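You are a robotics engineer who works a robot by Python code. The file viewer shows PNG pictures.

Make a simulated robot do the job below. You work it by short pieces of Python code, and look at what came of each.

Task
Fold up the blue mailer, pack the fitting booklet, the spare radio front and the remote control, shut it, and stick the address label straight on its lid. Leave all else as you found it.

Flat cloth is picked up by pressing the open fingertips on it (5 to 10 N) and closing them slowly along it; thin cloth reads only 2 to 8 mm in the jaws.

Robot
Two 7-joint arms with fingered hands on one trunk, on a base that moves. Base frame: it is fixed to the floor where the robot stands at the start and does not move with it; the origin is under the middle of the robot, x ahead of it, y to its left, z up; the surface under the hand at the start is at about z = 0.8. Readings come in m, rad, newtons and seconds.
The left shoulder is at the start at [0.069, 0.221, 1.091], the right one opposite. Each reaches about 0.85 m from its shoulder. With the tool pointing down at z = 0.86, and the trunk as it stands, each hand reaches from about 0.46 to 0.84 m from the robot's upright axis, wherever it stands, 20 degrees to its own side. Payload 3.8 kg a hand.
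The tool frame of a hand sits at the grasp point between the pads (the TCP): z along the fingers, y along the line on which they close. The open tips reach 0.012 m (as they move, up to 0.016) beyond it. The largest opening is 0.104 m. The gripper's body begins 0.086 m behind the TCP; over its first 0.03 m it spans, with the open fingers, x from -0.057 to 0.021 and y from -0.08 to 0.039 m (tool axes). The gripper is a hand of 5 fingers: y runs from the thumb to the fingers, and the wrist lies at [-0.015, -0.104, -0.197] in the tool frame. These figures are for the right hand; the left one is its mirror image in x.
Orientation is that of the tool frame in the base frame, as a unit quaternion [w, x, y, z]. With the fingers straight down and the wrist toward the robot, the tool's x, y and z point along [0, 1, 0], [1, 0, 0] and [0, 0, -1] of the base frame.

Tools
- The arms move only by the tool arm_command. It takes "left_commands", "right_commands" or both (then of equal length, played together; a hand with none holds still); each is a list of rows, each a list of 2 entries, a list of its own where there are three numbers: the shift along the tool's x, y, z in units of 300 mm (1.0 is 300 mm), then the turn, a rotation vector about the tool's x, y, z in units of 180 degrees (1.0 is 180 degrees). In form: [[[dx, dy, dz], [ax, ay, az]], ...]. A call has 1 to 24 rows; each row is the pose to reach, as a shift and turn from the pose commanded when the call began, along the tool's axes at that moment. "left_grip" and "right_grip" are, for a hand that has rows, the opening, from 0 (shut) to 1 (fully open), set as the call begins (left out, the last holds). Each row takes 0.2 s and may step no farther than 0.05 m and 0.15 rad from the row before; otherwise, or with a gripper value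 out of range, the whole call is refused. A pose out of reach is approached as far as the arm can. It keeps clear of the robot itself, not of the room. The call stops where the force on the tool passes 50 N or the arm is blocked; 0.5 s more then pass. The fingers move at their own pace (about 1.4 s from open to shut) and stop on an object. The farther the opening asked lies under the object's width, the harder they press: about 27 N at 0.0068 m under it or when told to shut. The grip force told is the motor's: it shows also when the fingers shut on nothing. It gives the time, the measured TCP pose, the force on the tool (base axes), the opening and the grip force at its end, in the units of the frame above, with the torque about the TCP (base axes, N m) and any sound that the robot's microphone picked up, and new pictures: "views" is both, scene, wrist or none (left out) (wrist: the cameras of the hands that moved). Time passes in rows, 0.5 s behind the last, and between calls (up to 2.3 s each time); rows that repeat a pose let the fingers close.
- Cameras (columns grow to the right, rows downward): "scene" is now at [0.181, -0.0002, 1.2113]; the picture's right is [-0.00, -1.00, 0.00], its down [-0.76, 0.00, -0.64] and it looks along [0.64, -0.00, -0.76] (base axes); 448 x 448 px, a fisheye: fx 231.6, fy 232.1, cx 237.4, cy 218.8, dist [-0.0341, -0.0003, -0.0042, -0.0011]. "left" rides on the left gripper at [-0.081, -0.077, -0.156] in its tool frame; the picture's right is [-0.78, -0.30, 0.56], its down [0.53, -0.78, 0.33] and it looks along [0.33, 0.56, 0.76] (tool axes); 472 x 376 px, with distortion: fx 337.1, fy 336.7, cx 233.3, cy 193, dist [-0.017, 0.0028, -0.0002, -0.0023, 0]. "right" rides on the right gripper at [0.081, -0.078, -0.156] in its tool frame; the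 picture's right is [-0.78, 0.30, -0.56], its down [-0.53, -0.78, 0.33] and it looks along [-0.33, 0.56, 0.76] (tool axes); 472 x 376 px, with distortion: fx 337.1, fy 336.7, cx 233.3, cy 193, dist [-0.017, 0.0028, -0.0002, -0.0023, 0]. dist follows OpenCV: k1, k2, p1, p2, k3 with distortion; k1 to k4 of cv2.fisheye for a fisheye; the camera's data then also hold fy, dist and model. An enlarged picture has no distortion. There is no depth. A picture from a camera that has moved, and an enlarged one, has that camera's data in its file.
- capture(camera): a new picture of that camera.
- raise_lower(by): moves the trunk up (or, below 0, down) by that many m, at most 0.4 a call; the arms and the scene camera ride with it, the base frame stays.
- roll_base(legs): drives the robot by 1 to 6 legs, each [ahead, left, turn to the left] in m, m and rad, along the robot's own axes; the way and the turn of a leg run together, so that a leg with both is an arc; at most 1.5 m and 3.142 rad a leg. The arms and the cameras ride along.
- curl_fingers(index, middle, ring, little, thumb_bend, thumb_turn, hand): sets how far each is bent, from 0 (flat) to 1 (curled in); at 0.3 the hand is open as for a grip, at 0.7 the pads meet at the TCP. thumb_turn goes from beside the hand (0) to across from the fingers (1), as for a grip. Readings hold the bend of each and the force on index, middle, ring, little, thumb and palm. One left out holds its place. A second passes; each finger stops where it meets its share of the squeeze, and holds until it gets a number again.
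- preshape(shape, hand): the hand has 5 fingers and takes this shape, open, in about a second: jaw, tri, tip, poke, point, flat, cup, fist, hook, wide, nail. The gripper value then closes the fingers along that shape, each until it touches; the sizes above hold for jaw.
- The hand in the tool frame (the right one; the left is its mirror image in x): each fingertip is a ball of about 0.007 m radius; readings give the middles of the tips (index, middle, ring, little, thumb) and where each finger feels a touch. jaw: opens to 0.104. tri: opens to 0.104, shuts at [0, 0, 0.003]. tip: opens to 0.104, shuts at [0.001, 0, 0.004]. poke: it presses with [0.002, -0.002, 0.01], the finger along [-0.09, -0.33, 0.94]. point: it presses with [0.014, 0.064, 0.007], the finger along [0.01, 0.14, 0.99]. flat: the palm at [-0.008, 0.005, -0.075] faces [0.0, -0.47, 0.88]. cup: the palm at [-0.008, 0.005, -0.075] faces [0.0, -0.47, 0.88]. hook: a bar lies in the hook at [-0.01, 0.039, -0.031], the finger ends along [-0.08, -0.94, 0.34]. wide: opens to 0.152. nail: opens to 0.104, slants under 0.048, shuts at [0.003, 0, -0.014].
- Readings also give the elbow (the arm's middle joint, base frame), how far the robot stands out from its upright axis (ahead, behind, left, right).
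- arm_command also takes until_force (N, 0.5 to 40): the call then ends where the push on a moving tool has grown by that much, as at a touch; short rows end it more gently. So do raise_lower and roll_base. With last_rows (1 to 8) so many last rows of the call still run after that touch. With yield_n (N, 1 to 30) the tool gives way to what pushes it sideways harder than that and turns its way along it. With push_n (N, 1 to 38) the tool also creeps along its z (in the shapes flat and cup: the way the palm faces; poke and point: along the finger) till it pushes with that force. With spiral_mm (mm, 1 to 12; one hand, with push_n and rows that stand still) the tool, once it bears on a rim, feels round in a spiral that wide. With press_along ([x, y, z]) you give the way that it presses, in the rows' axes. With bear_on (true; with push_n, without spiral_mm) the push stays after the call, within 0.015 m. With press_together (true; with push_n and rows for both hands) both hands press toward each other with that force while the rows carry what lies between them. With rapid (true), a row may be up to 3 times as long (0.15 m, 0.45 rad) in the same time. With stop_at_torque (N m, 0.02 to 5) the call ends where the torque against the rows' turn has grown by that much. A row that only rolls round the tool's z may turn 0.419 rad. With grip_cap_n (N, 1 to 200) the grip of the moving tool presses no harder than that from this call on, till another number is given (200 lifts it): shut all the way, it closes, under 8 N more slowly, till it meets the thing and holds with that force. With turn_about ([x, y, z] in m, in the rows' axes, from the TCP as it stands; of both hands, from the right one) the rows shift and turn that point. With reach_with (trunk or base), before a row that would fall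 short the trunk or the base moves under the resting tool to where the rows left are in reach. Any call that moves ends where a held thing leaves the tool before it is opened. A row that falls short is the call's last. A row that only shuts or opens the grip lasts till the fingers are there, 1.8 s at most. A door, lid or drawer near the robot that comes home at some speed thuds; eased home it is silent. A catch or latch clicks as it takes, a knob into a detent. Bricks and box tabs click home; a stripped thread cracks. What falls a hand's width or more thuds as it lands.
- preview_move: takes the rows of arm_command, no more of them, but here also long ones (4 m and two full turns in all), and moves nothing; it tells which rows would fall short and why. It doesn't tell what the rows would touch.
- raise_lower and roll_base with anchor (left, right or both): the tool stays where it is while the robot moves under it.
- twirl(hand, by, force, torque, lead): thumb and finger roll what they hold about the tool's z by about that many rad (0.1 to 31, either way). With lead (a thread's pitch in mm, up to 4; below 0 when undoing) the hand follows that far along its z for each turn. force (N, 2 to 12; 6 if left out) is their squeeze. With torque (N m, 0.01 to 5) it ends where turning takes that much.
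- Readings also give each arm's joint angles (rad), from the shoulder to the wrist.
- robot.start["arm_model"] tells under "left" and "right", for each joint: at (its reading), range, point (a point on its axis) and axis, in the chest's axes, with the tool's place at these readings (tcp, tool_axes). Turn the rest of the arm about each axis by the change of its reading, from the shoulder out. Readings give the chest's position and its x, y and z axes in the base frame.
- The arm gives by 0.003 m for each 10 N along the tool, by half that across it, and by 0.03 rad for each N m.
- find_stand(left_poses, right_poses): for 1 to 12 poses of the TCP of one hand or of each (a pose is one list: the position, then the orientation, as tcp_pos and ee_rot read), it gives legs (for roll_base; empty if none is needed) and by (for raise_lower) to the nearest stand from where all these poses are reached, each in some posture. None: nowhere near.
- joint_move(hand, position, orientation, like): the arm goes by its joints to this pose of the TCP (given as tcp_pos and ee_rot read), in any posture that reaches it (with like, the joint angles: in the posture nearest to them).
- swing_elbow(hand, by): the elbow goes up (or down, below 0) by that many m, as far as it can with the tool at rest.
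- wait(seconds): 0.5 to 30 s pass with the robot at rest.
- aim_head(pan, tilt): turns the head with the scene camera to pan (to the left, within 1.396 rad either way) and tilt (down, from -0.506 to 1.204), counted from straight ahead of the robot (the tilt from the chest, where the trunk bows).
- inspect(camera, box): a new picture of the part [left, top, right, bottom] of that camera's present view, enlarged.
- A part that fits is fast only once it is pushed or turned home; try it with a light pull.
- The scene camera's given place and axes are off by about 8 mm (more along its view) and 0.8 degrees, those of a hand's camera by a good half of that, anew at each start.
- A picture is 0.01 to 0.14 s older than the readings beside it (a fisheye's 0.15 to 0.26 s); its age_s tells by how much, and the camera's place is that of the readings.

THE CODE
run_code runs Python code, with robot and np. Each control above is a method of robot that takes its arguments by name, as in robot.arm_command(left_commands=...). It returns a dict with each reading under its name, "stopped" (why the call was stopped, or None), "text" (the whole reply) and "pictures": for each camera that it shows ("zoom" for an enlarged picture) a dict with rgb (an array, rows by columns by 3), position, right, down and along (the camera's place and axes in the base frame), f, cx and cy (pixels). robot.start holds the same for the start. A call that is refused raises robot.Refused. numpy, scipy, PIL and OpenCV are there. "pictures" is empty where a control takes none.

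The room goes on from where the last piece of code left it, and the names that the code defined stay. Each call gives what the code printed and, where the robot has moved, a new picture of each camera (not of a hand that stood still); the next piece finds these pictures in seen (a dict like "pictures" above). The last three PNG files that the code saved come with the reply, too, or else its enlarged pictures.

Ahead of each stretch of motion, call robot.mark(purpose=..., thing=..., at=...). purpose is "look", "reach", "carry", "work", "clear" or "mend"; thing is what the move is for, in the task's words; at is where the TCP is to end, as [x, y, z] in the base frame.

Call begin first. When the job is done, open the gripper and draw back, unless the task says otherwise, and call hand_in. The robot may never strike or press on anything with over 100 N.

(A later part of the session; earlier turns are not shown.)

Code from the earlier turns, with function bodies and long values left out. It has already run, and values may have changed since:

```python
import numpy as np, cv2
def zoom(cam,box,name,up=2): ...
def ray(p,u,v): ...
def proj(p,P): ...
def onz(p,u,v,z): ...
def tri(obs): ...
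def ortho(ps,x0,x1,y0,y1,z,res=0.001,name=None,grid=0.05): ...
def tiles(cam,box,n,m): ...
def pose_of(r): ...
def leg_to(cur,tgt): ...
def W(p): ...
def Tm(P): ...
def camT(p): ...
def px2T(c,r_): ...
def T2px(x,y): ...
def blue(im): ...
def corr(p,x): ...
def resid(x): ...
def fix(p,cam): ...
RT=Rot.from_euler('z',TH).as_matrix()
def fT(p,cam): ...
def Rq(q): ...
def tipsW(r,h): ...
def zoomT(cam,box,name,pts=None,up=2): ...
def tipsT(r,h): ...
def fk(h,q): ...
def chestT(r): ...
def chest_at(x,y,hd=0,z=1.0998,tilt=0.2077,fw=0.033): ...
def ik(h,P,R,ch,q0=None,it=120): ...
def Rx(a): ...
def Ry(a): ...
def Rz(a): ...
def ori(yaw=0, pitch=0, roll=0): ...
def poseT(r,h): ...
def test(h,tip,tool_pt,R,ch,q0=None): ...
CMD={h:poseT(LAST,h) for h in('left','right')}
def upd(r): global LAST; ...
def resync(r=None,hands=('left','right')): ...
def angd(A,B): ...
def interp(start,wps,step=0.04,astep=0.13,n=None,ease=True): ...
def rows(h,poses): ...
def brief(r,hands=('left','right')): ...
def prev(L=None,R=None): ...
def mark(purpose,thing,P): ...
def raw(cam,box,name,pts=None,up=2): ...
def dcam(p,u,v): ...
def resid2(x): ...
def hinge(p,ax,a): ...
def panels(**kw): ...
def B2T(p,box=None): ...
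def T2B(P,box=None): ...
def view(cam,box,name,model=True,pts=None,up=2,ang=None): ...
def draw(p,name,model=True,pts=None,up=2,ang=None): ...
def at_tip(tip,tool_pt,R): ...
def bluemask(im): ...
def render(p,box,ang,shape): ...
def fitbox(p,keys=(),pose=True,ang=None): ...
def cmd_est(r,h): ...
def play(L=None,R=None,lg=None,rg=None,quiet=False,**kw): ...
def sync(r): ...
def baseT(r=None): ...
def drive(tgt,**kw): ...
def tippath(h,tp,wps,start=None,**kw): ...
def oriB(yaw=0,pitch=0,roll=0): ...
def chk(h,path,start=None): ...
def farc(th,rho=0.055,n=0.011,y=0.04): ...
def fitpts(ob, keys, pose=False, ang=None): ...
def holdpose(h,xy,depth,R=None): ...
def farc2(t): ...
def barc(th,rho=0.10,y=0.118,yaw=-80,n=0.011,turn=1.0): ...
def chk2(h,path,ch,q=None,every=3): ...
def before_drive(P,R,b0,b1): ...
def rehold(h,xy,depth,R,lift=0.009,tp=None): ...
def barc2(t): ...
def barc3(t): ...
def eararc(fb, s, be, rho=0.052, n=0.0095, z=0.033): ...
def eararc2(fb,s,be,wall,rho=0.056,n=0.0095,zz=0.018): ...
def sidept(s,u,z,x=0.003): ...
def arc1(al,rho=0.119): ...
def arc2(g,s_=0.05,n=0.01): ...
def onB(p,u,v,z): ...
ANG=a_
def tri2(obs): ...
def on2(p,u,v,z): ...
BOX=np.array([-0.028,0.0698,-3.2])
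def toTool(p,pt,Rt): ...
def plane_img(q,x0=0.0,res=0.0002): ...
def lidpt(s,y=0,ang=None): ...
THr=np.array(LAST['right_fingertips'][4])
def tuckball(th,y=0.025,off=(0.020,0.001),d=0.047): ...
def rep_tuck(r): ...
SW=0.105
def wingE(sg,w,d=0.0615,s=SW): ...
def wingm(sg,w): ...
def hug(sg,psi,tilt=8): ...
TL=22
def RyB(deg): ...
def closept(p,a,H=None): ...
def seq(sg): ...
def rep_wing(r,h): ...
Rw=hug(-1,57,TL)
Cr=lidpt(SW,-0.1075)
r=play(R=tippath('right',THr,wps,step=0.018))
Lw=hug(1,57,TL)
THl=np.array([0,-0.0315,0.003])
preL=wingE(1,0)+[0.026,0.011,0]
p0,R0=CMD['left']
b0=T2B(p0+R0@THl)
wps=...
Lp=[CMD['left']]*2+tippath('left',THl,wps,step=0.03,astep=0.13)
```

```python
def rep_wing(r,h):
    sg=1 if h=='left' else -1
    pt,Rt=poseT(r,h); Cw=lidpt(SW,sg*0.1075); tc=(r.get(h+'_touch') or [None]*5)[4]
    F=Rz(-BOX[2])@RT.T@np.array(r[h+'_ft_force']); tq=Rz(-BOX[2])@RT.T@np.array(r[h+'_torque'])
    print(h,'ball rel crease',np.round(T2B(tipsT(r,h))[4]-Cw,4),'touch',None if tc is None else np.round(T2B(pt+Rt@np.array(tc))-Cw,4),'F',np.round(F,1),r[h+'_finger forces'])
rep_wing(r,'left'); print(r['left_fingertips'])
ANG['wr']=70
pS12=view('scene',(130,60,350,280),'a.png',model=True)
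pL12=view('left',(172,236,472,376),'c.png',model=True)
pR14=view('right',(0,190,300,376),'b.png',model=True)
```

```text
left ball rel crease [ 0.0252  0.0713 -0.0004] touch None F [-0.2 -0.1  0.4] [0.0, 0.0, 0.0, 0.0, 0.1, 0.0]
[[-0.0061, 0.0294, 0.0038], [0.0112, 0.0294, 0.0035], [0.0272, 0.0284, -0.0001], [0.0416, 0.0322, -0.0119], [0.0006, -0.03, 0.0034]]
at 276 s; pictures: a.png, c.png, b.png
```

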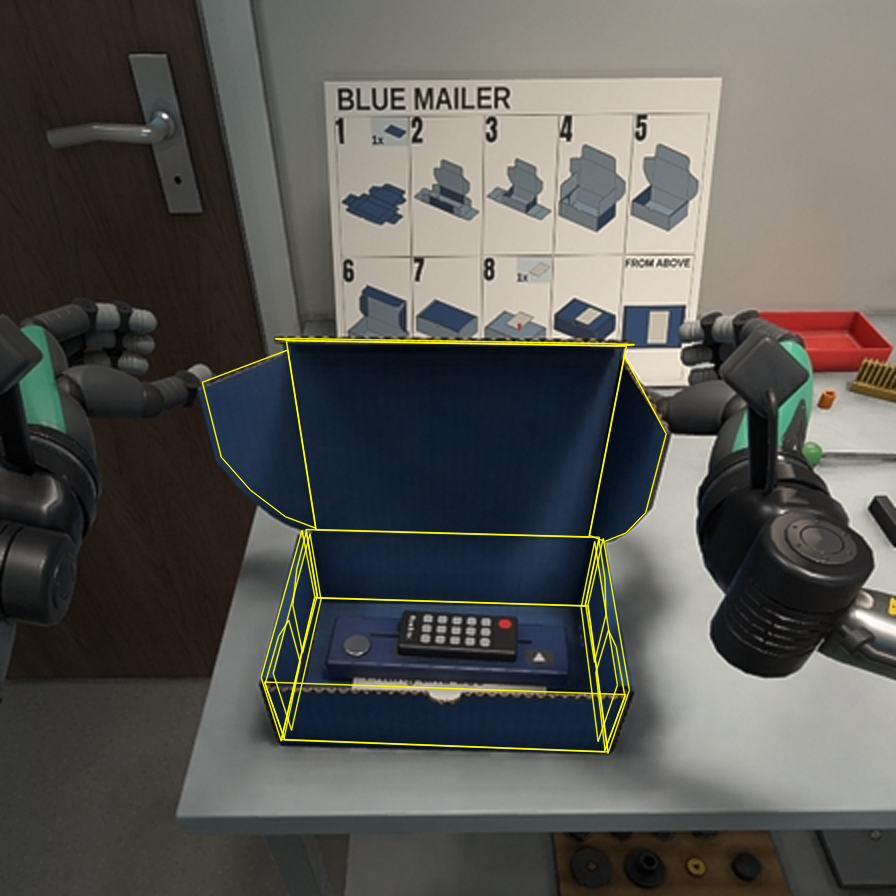

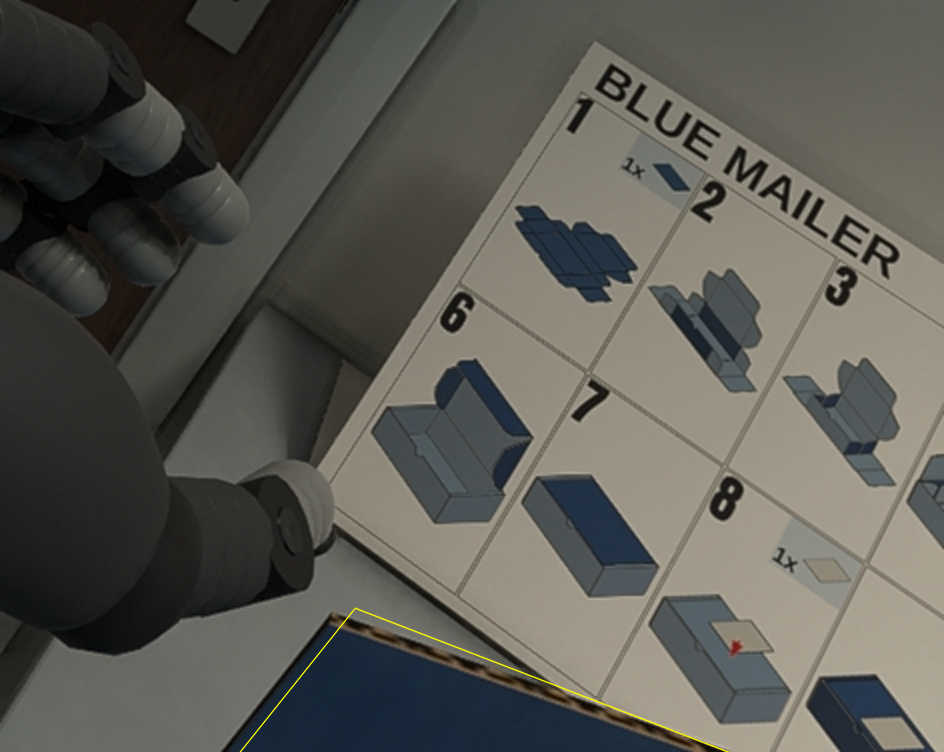

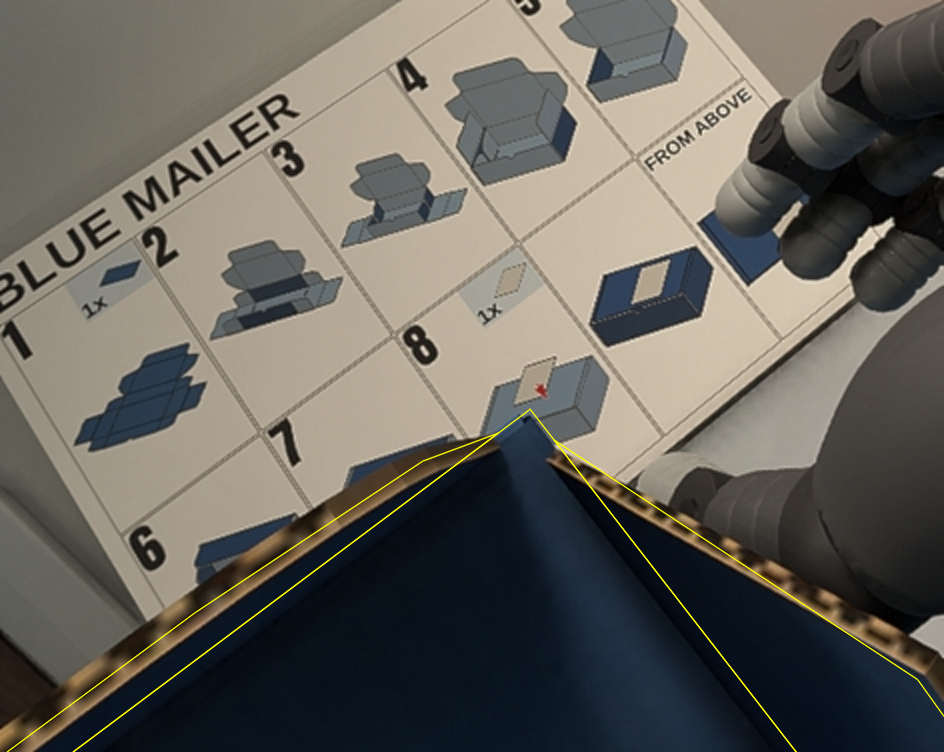

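```python
THl=np.array([0.0005,-0.030,0.0034])
wps=[(B2T(wingE(1,w)+[0.025,0.002-dl,0]),Lw) for w,dl in((2,0.003),(9,0.006),(19,0.007),(30,0.007),(42,0.005))]
Lp=tippath('left',THl,wps,step=0.009)
Rp=tippath('right',THr,[(B2T(Cr+[0.018,-0.003,0]),Rw)],n=2,ease=False)
mark('work','mailer lid left wing',at_tip(B2T(wingE(1,97,0.04)),THl,Lw)[0])
r=play(L=Lp,R=Rp); rep_wing(r,'right'); rep_wing(r,'left')
pS12=view('scene',(130,60,350,280),'a.png',model=True,ang=dict(ANG,wl=42,wr=75))
pL12=view('left',(172,190,472,376),'c.png',model=True,ang=dict(ANG,wl=42,wr=75))
pR14=view('right',(0,190,300,376),'b.png',model=True,ang=dict(ANG,wl=42,wr=75))
```

```text
t 278.2 stopped: None
  left [0.0645 0.2412 0.9892] F [-0.1  4.9 -0.4] gap 0.0434 ff [0.0, 0.0, 0.0, 0.0, 4.6, 0.0] q [ 0.33  0.22 -0.15  2.14 -0.2  -0.67  1.58]
  right [ 0.082  -0.0737  0.9906] F [ 0.4 -4.5 -0.1] gap 0.0445 ff [0.0, 0.1, 0.0, 0.0, 3.8, 0.1] q [ 1.1   0.91 -1.16  2.08 -0.41 -1.19  2.7 ]
   ["left joints allow a turn about the tool's z of: [5.585, -1.92]", "right joints allow a turn about the tool's z of: [2.443, -3.142]", 'left_touch: [-, -, -, -, [-0.0037, -0.0488, -0.0447]]', 'right_touch: [-, -, -, -, [0.0044, -0.0475, -0.0244]]']
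right ball rel crease [ 0.0196 -0.0052  0.0019] touch [-0.0124 -0.0036  0.0062] F [ 0.6 -4.4 -0.1] [0.0, 0.1, 0.0, 0.0, 3.8, 0.1]
left ball rel crease [-0.0146  0.0442 -0.0005] touch [-0.0651  0.0527  0.0073] F [-0.4  4.9 -0.4] [0.0, 0.0, 0.0, 0.0, 4.6, 0.0]
at 278 s; pictures: scene, right, left, a.png, c.png, b.png
```

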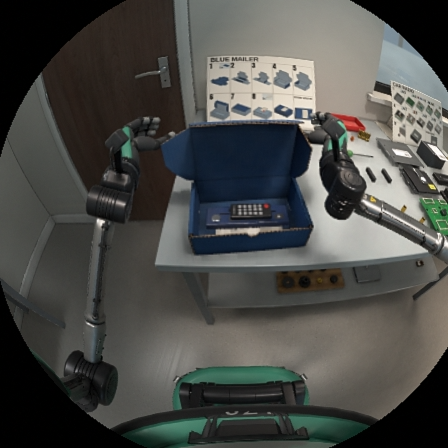

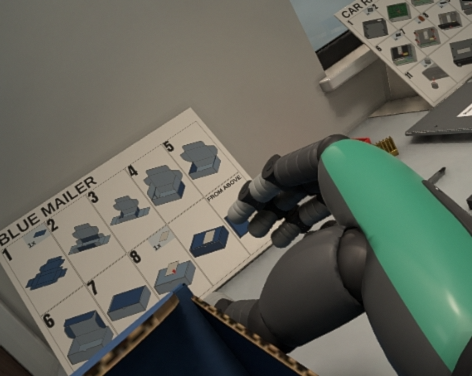

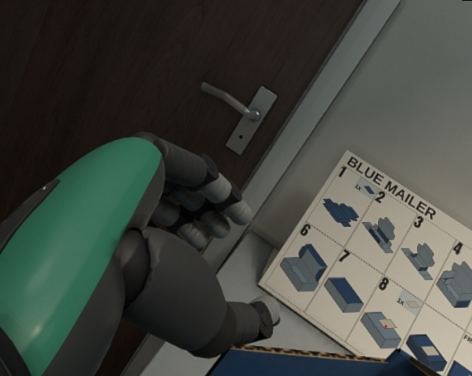

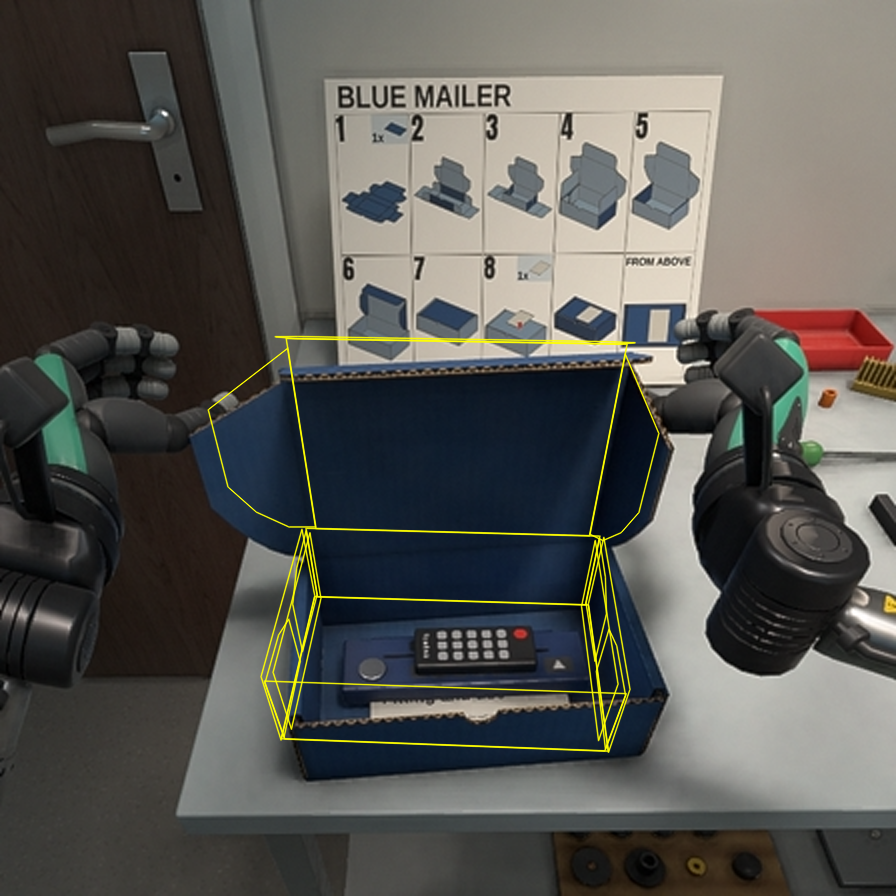

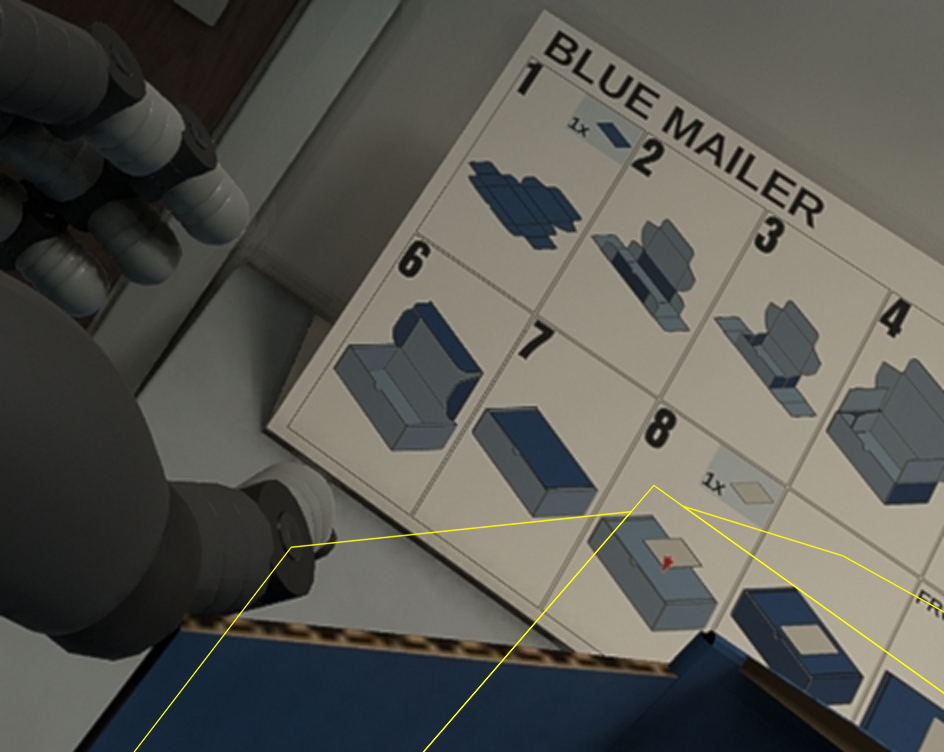

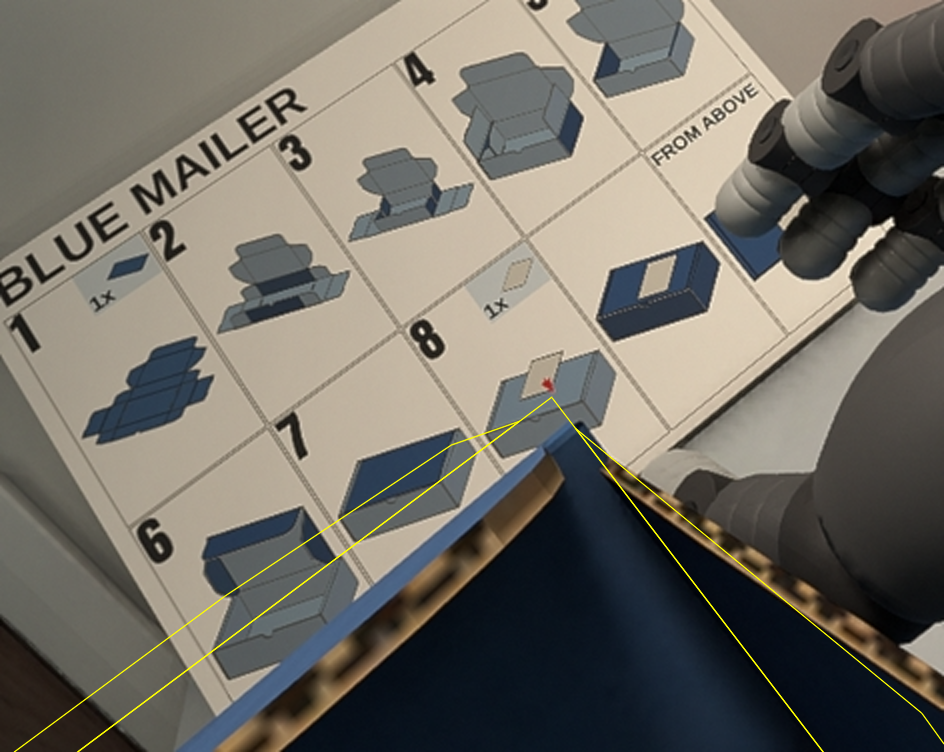

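```python
ob=[(pS12,305,777,'base',1),(pS12,645,751,'base',0),(pS12,191,430,'wl',4),(pS12,673,448,'wr',4),(pL12,183,620,'wl',4),(pL12,708,635,'lid',2),(pR14,584,426,'lid',3),(pS12,669,691,'sr',1),(pS12,284,724,'sl',1)]
bx,an=fitpts(ob,['wl','wr','lid'],pose=True); print(bx,an)
BOX=np.array(bx); ANG.update(an)
draw(pS12,'a.png'); draw(pL12,'c.png'); draw(pR14,'b.png')
rep_wing(r,'right'); rep_wing(r,'left')
```

```text
res [2.1 3.8 2.2 0.9 1.8 1.9 1.1 1.7 4.2]
[-0.0469  0.0572  4.5922] {'f': 87, 'b': 87, 'lid': 3.2, 'wl': 15.2, 'bl': 90, 'fl': 90, 'sl': 90, 'pl': 90, 'il': 90, 'br': 90, 'fr': 90, 'sr': 90, 'pr': 90, 'ir': 90, 'tuck': 68, 'wr': 77.2}
right ball rel crease [ 0.0291 -0.0071  0.0017] touch [-0.0024 -0.0012  0.006 ] F [ 0.  -4.5 -0.1] [0.0, 0.1, 0.0, 0.0, 3.8, 0.1]
left ball rel crease [ 0.031   0.0444 -0.0006] touch [-0.0179  0.0598  0.0072] F [ 0.3  4.9 -0.4] [0.0, 0.0, 0.0, 0.0, 4.6, 0.0]
at 278 s; pictures: a.png, c.png, b.png
```

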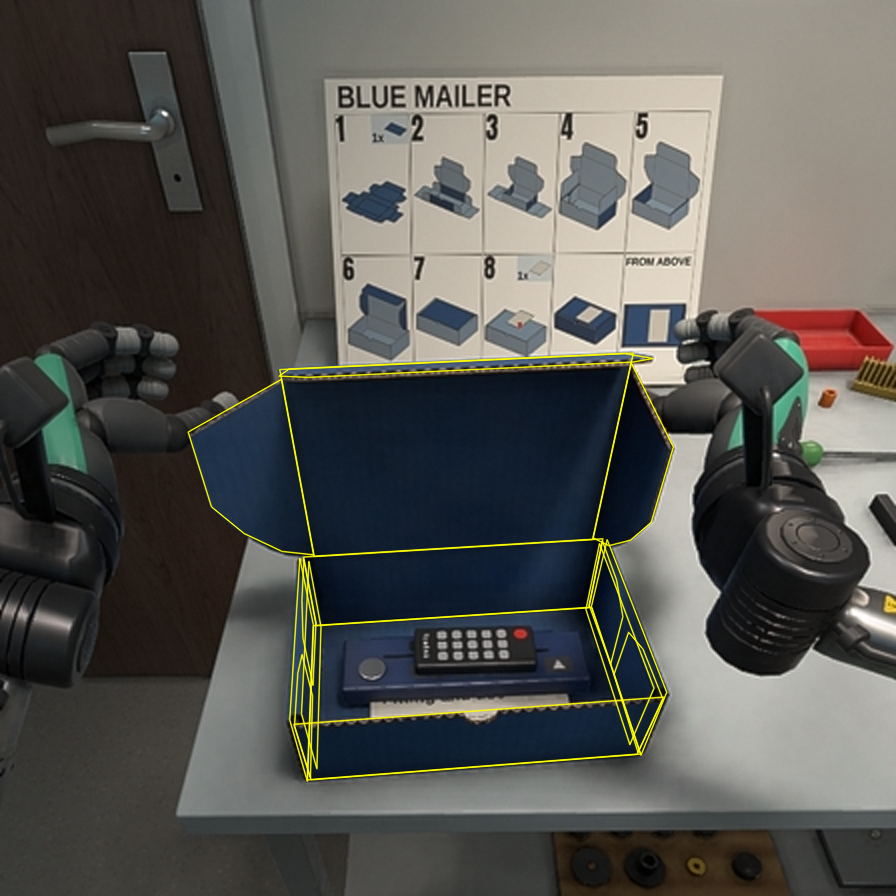

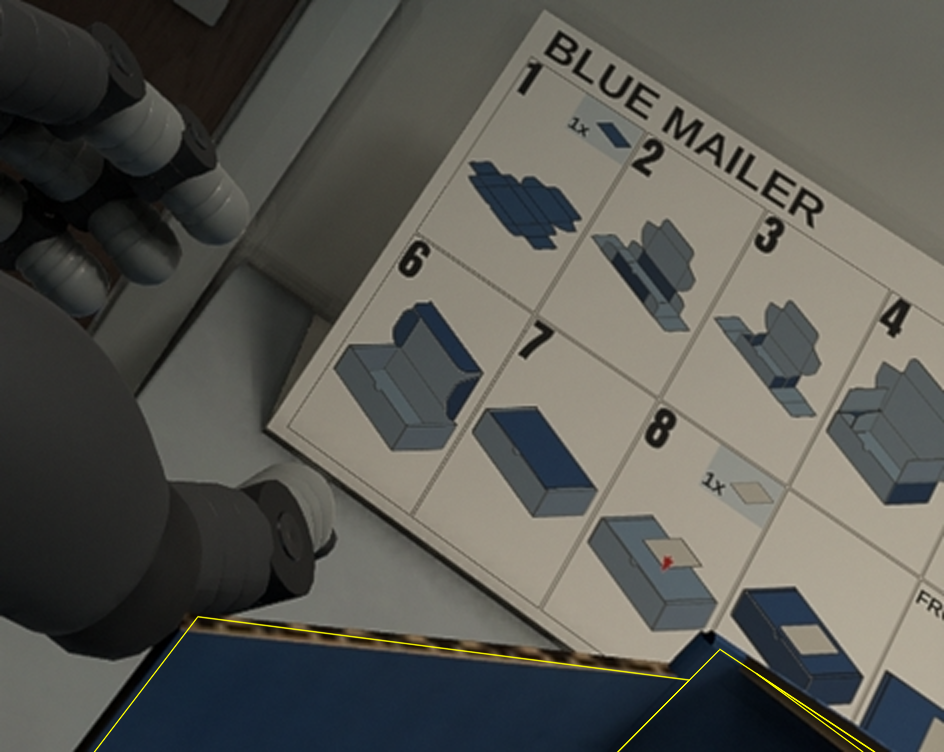

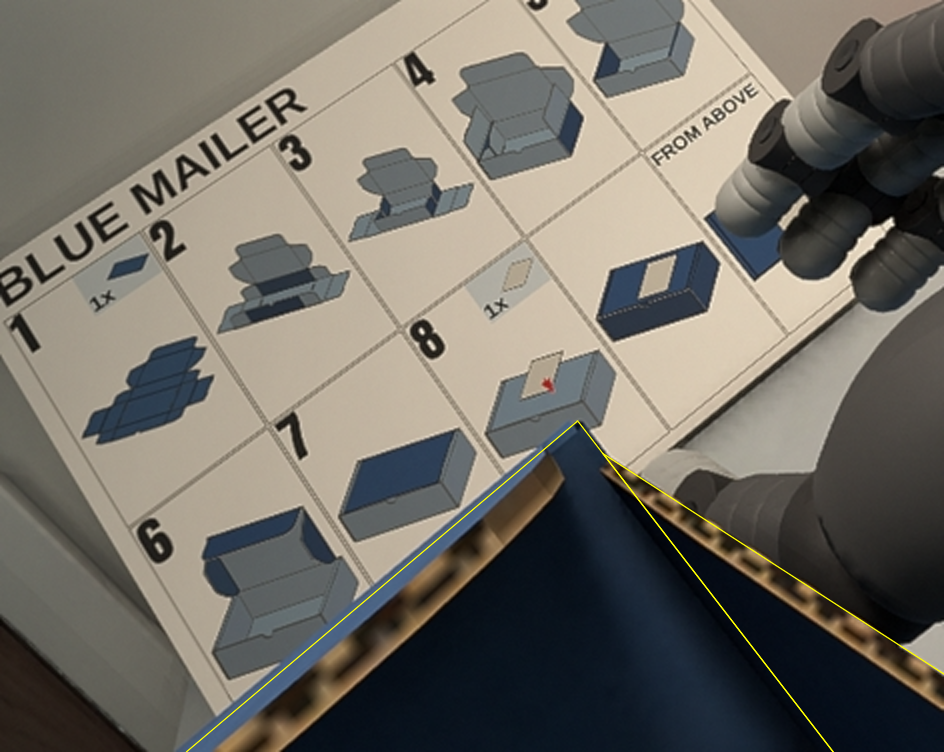

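```python
OLD=np.array([-0.028,0.0698,-3.2]); ey=Rz(OLD[2])[:,1]; ex=Rz(OLD[2])[:,0]
p0,R0=CMD['left']
r=play(L=interp(CMD['left'],[(p0-0.030*ey+0.002*ex,R0)],n=6,ease=False)); rep_wing(r,'right'); rep_wing(r,'left')
pS12=view('scene',(130,60,350,280),'a.png',model=False)
pL12=view('left',(172,190,472,376),'c.png',model=False)
pR14=view('right',(0,190,300,376),'b.png',model=False)
```

```text
t 280.0 stopped: None
  left [0.0629 0.209  0.9911] F [ 0.8 -0.3 -0.2] gap 0.0428 ff [0.1, 0.0, 0.0, 0.0, 0.8, 0.1] q [ 0.36  0.22 -0.26  2.13 -0.35 -0.72  1.7 ]
   ["left joints allow a turn about the tool's z of: [5.585, -1.396]", 'left_touch: [-, -, -, -, [-0.0025, -0.0466, -0.0734]]']
right ball rel crease [ 0.0295 -0.006   0.0027] touch None F [-0.6 -0.5 -0.9] [0.1, 0.0, 0.1, 0.0, 0.0, 0.0]
left ball rel crease [0.027  0.0122 0.0014] touch [-0.0424  0.0468  0.0145] F [ 0.8 -0.4 -0.2] [0.1, 0.0, 0.0, 0.0, 0.8, 0.1]
at 280 s; pictures: scene, left, a.png, c.png, b.png
```

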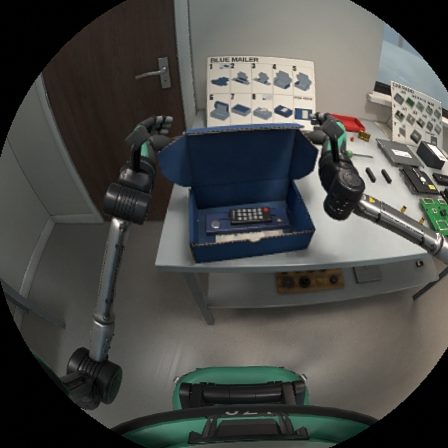

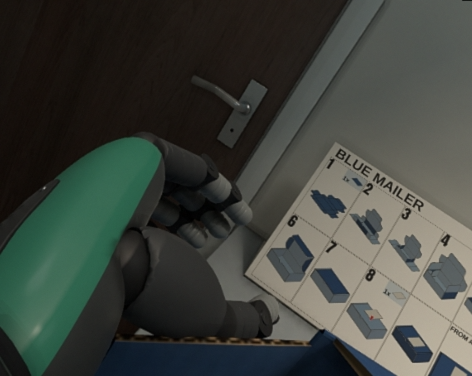

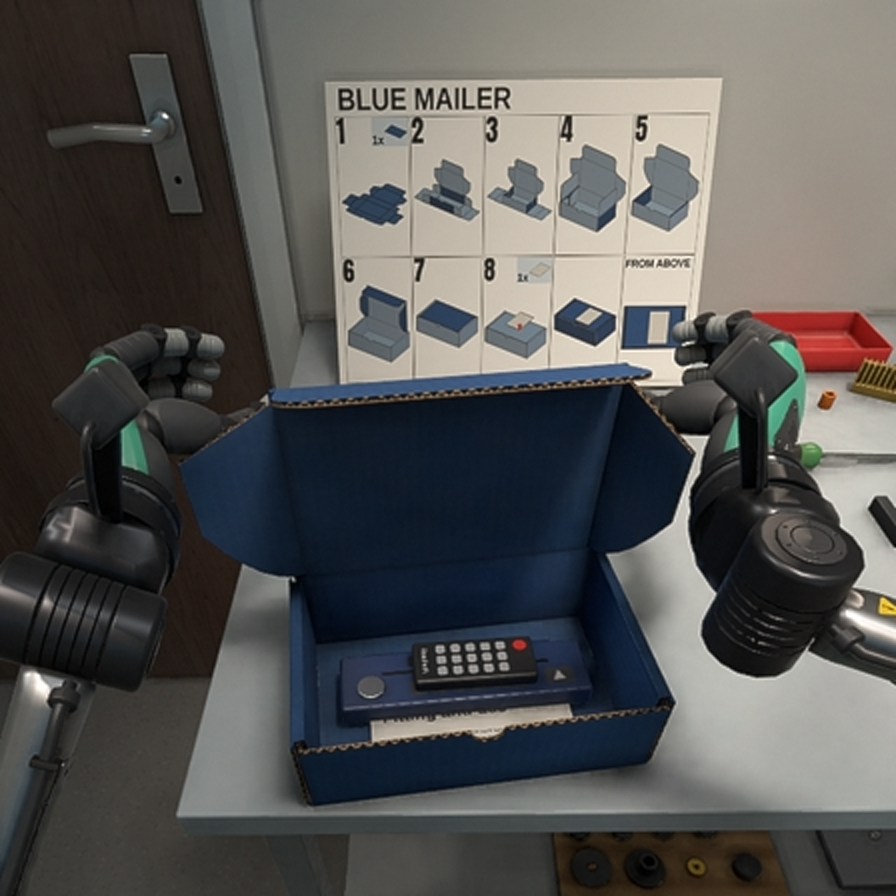

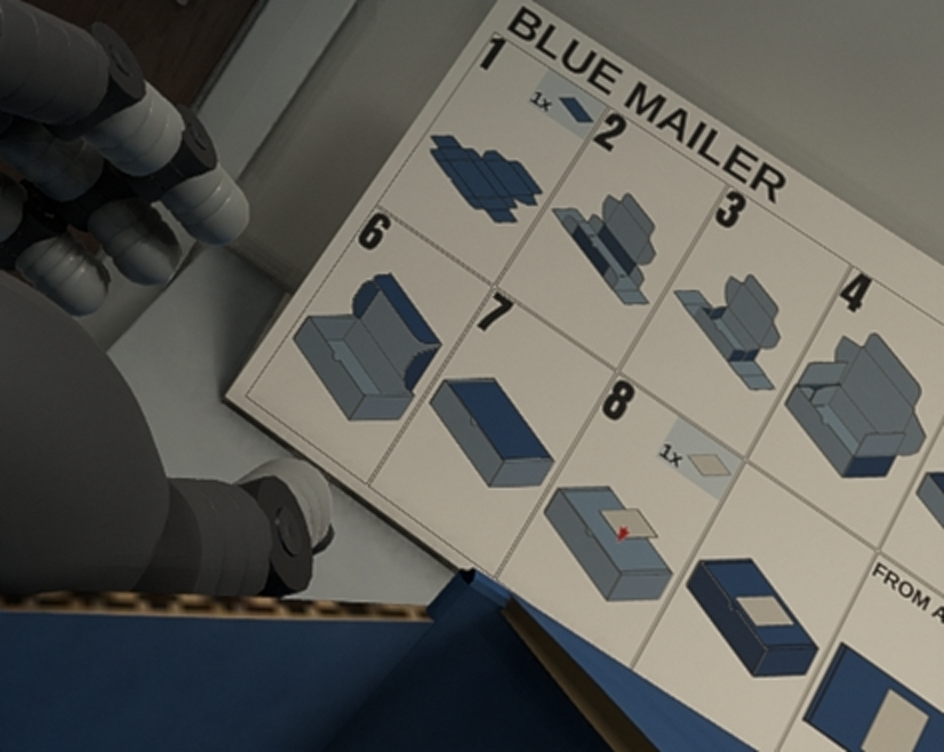

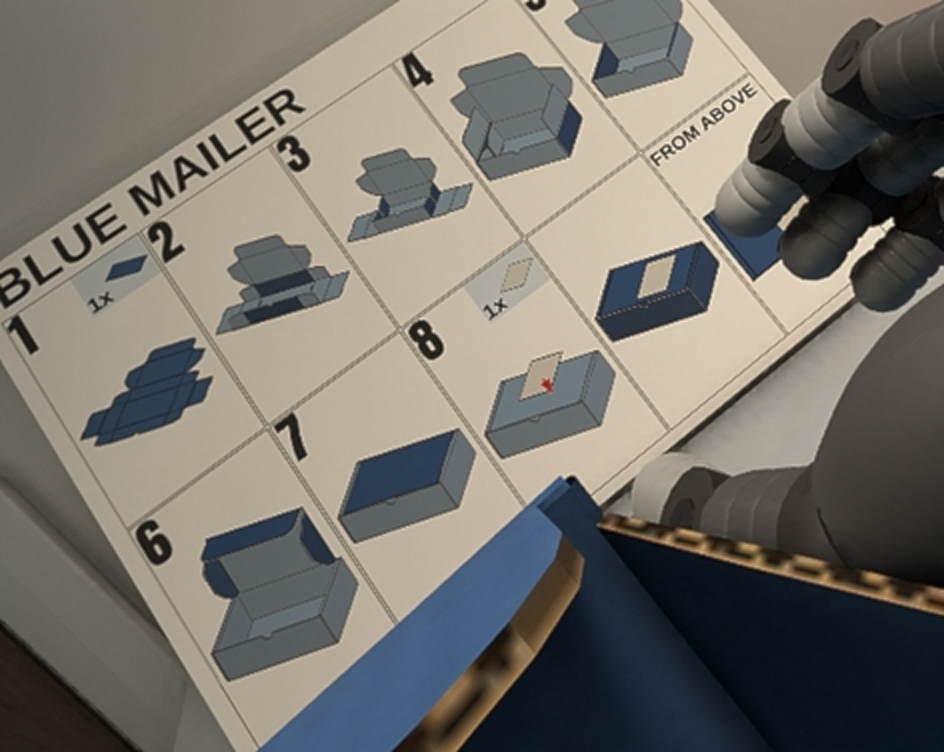

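```python
ob=[(pS12,311,803,'base',1),(pS12,650,763,'base',0),(pS12,181,463,'wl',4),(pS12,695,452,'wr',4),(pL12,470,572,'lid',2),(pR14,568,479,'lid',3),(pS12,673,704,'sr',1),(pS12,293,748,'sl',1),(pS12,271,393,'lid',2)]
bx,an=fitpts(ob,['wl','wr','lid'],pose=True); print(bx,an)
BOX=np.array(bx); ANG.update(an)
draw(pS12,'a.png'); draw(pL12,'c.png'); draw(pR14,'b.png')
rep_wing(r,'right'); rep_wing(r,'left'); print(np.round(B2T(panels(**ANG)['base']),3))
```

```text
res [1.6 2.3 1.1 0.1 1.9 2.4 1.1 0.6 2.1]
[-0.0609  0.0571  7.4846] {'f': 87, 'b': 87, 'lid': 4.2, 'wl': 23.2, 'bl': 90, 'fl': 90, 'sl': 90, 'pl': 90, 'il': 90, 'br': 90, 'fr': 90, 'sr': 90, 'pr': 90, 'ir': 90, 'tuck': 68, 'wr': 62.5}
right ball rel crease [ 0.0394 -0.013   0.0027] touch None F [-0.6 -0.5 -0.9] [0.1, 0.0, 0.1, 0.0, 0.0, 0.0]
left ball rel crease [0.0487 0.005  0.0014] touch [-0.0189  0.0431  0.0145] F [ 0.8 -0.4 -0.2] [0.1, 0.0, 0.0, 0.0, 0.8, 0.1]
[[-0.119 -0.07   0.803]
 [-0.15   0.164  0.803]
 [-0.002  0.184  0.803]
 [ 0.028 -0.05   0.803]]
at 280 s; pictures: a.png, c.png, b.png
```

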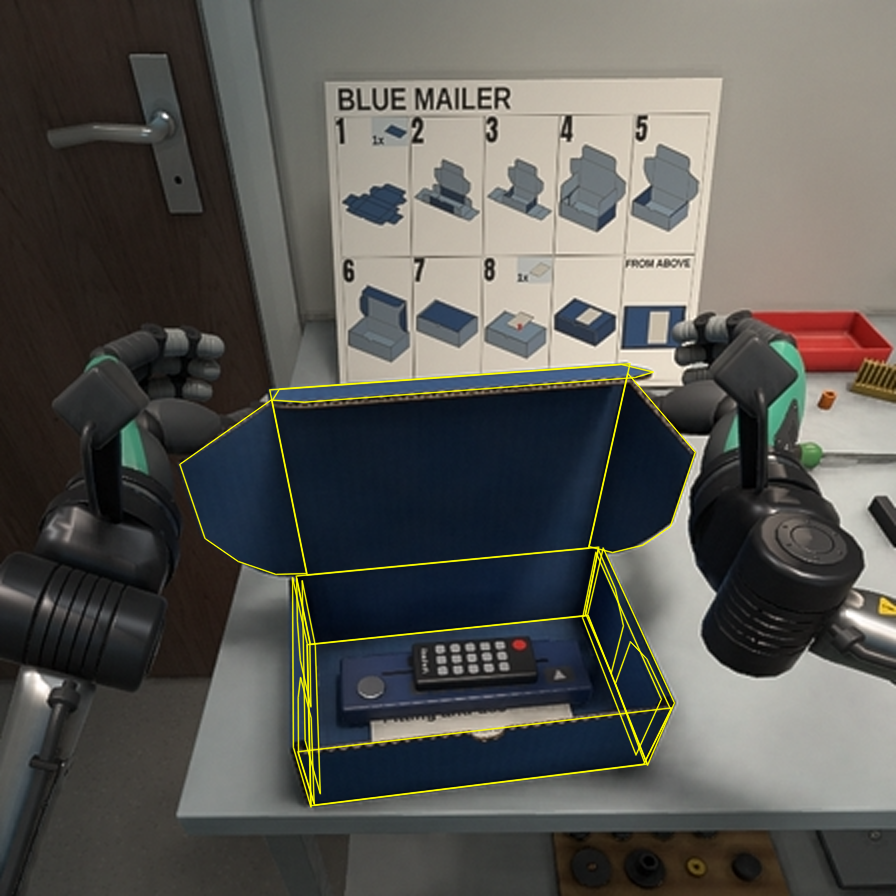

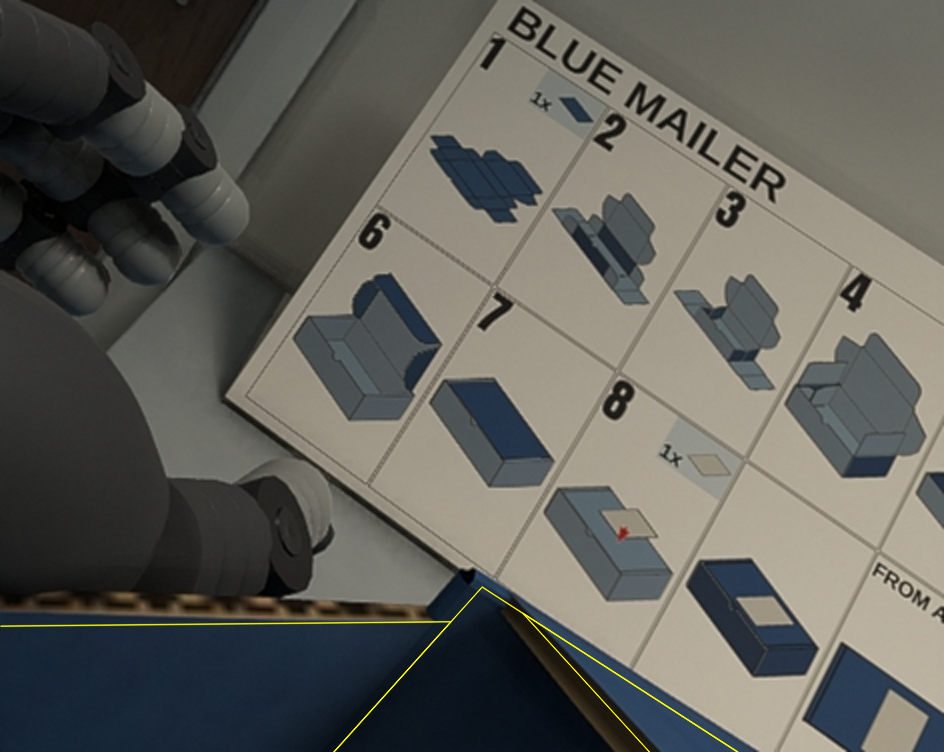

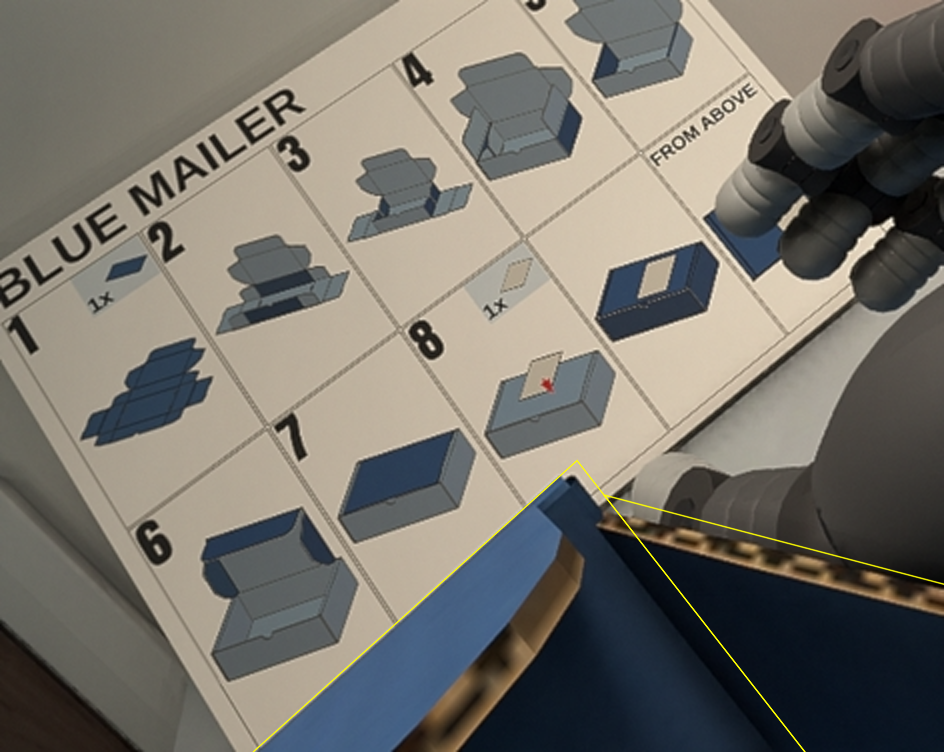

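```python
Cl=lidpt(SW,0.1075); Cr=lidpt(SW,-0.1075)
wl=[(B2T(Cl+[x,y,0]),hug(1,ps,TL)) for x,y,ps in((0.047,0.038,50),(0.030,0.073,66),(0.003,0.076,81))]
wr=[(B2T(Cr+[x,y,0]),hug(-1,ps,TL)) for x,y,ps in((0.015,-0.028,60),(-0.029,-0.030,40))]
Lp=tippath('left',THl,wl,n=8); Rp=tippath('right',THr,wr,n=8)
chk('left',Lp); chk('right',Rp); prev(L=Lp,R=Rp)
mark('mend','mailer lid left wing',Lp[-1][0])
r=play(L=Lp,R=Rp); rep_wing(r,'right'); rep_wing(r,'left')
pS12=view('scene',(130,60,350,280),'a.png',model=True,ang=dict(ANG,wl=14))
pL12=view('left',(172,190,472,376),'c.png',model=True,ang=dict(ANG,wl=14))
pR14=view('right',(0,190,300,376),'b.png',model=True)
```

```text
left 8 rows; max step 0.025 ang 0.095 ikerr 0.0003 q [ 0.07 -0.16 -0.29  2.22 -1.46 -0.77  2.18] elbow [-0.5   0.24  0.8 ] wrist [-0.21  0.19  0.95]
right 8 rows; max step 0.012 ang 0.072 ikerr 0.0001 q [ 1.11  1.33 -1.14  2.19 -0.24 -0.5   2.8 ] elbow [-0.4  -0.43  1.04] wrist [-0.17 -0.2   1.01]
every row is in reach
left fingertips at the last pose, as now bent (base frame): [[0.672, 0.839, 1.006], [0.673, 0.845, 0.989], [0.67, 0.852, 0.976], [0.66, 0.863, 0.964], [0.655, 0.789, 0.979]]
right fingertips at the last pose, as now bent (base frame): [[0.62, 0.438, 0.999], [0.619, 0.431, 0.983], [0.615, 0.423, 0.969], [0.608, 0.408, 0.959], [0.579, 0.476, 0.981]]
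t 282.0 stopped: None
  left [-0.0063  0.2777  0.991 ] F [0.1 0.  0.9] gap 0.0427 ff [0.1, 0.0, 0.0, 0.0, 0.0, 0.0] q [ 0.23  0.23 -0.46  2.22 -1.26 -1.14  2.28]
  right [ 0.0278 -0.09    0.9871] F [ 0.7 -0.1 -0.7] gap 0.0435 ff [0.0, 0.0, 0.0, 0.0, 0.1, 0.1] q [ 1.11  1.33 -1.14  2.19 -0.22 -0.51  2.78]
   ["left joints allow a turn about the tool's z of: [2.618, -0.873]", "right joints allow a turn about the tool's z of: [2.967, -0.349]"]
right ball rel crease [-0.0284 -0.029   0.001 ] touch None F [ 0.6 -0.2 -0.7] [0.0, 0.0, 0.0, 0.0, 0.1, 0.1]
left ball rel crease [0.0054 0.0763 0.0001] touch None F [0.1 0.  0.9] [0.1, 0.0, 0.0, 0.0, 0.0, 0.0]
at 282 s; pictures: scene, right, left, a.png, c.png, b.png
```

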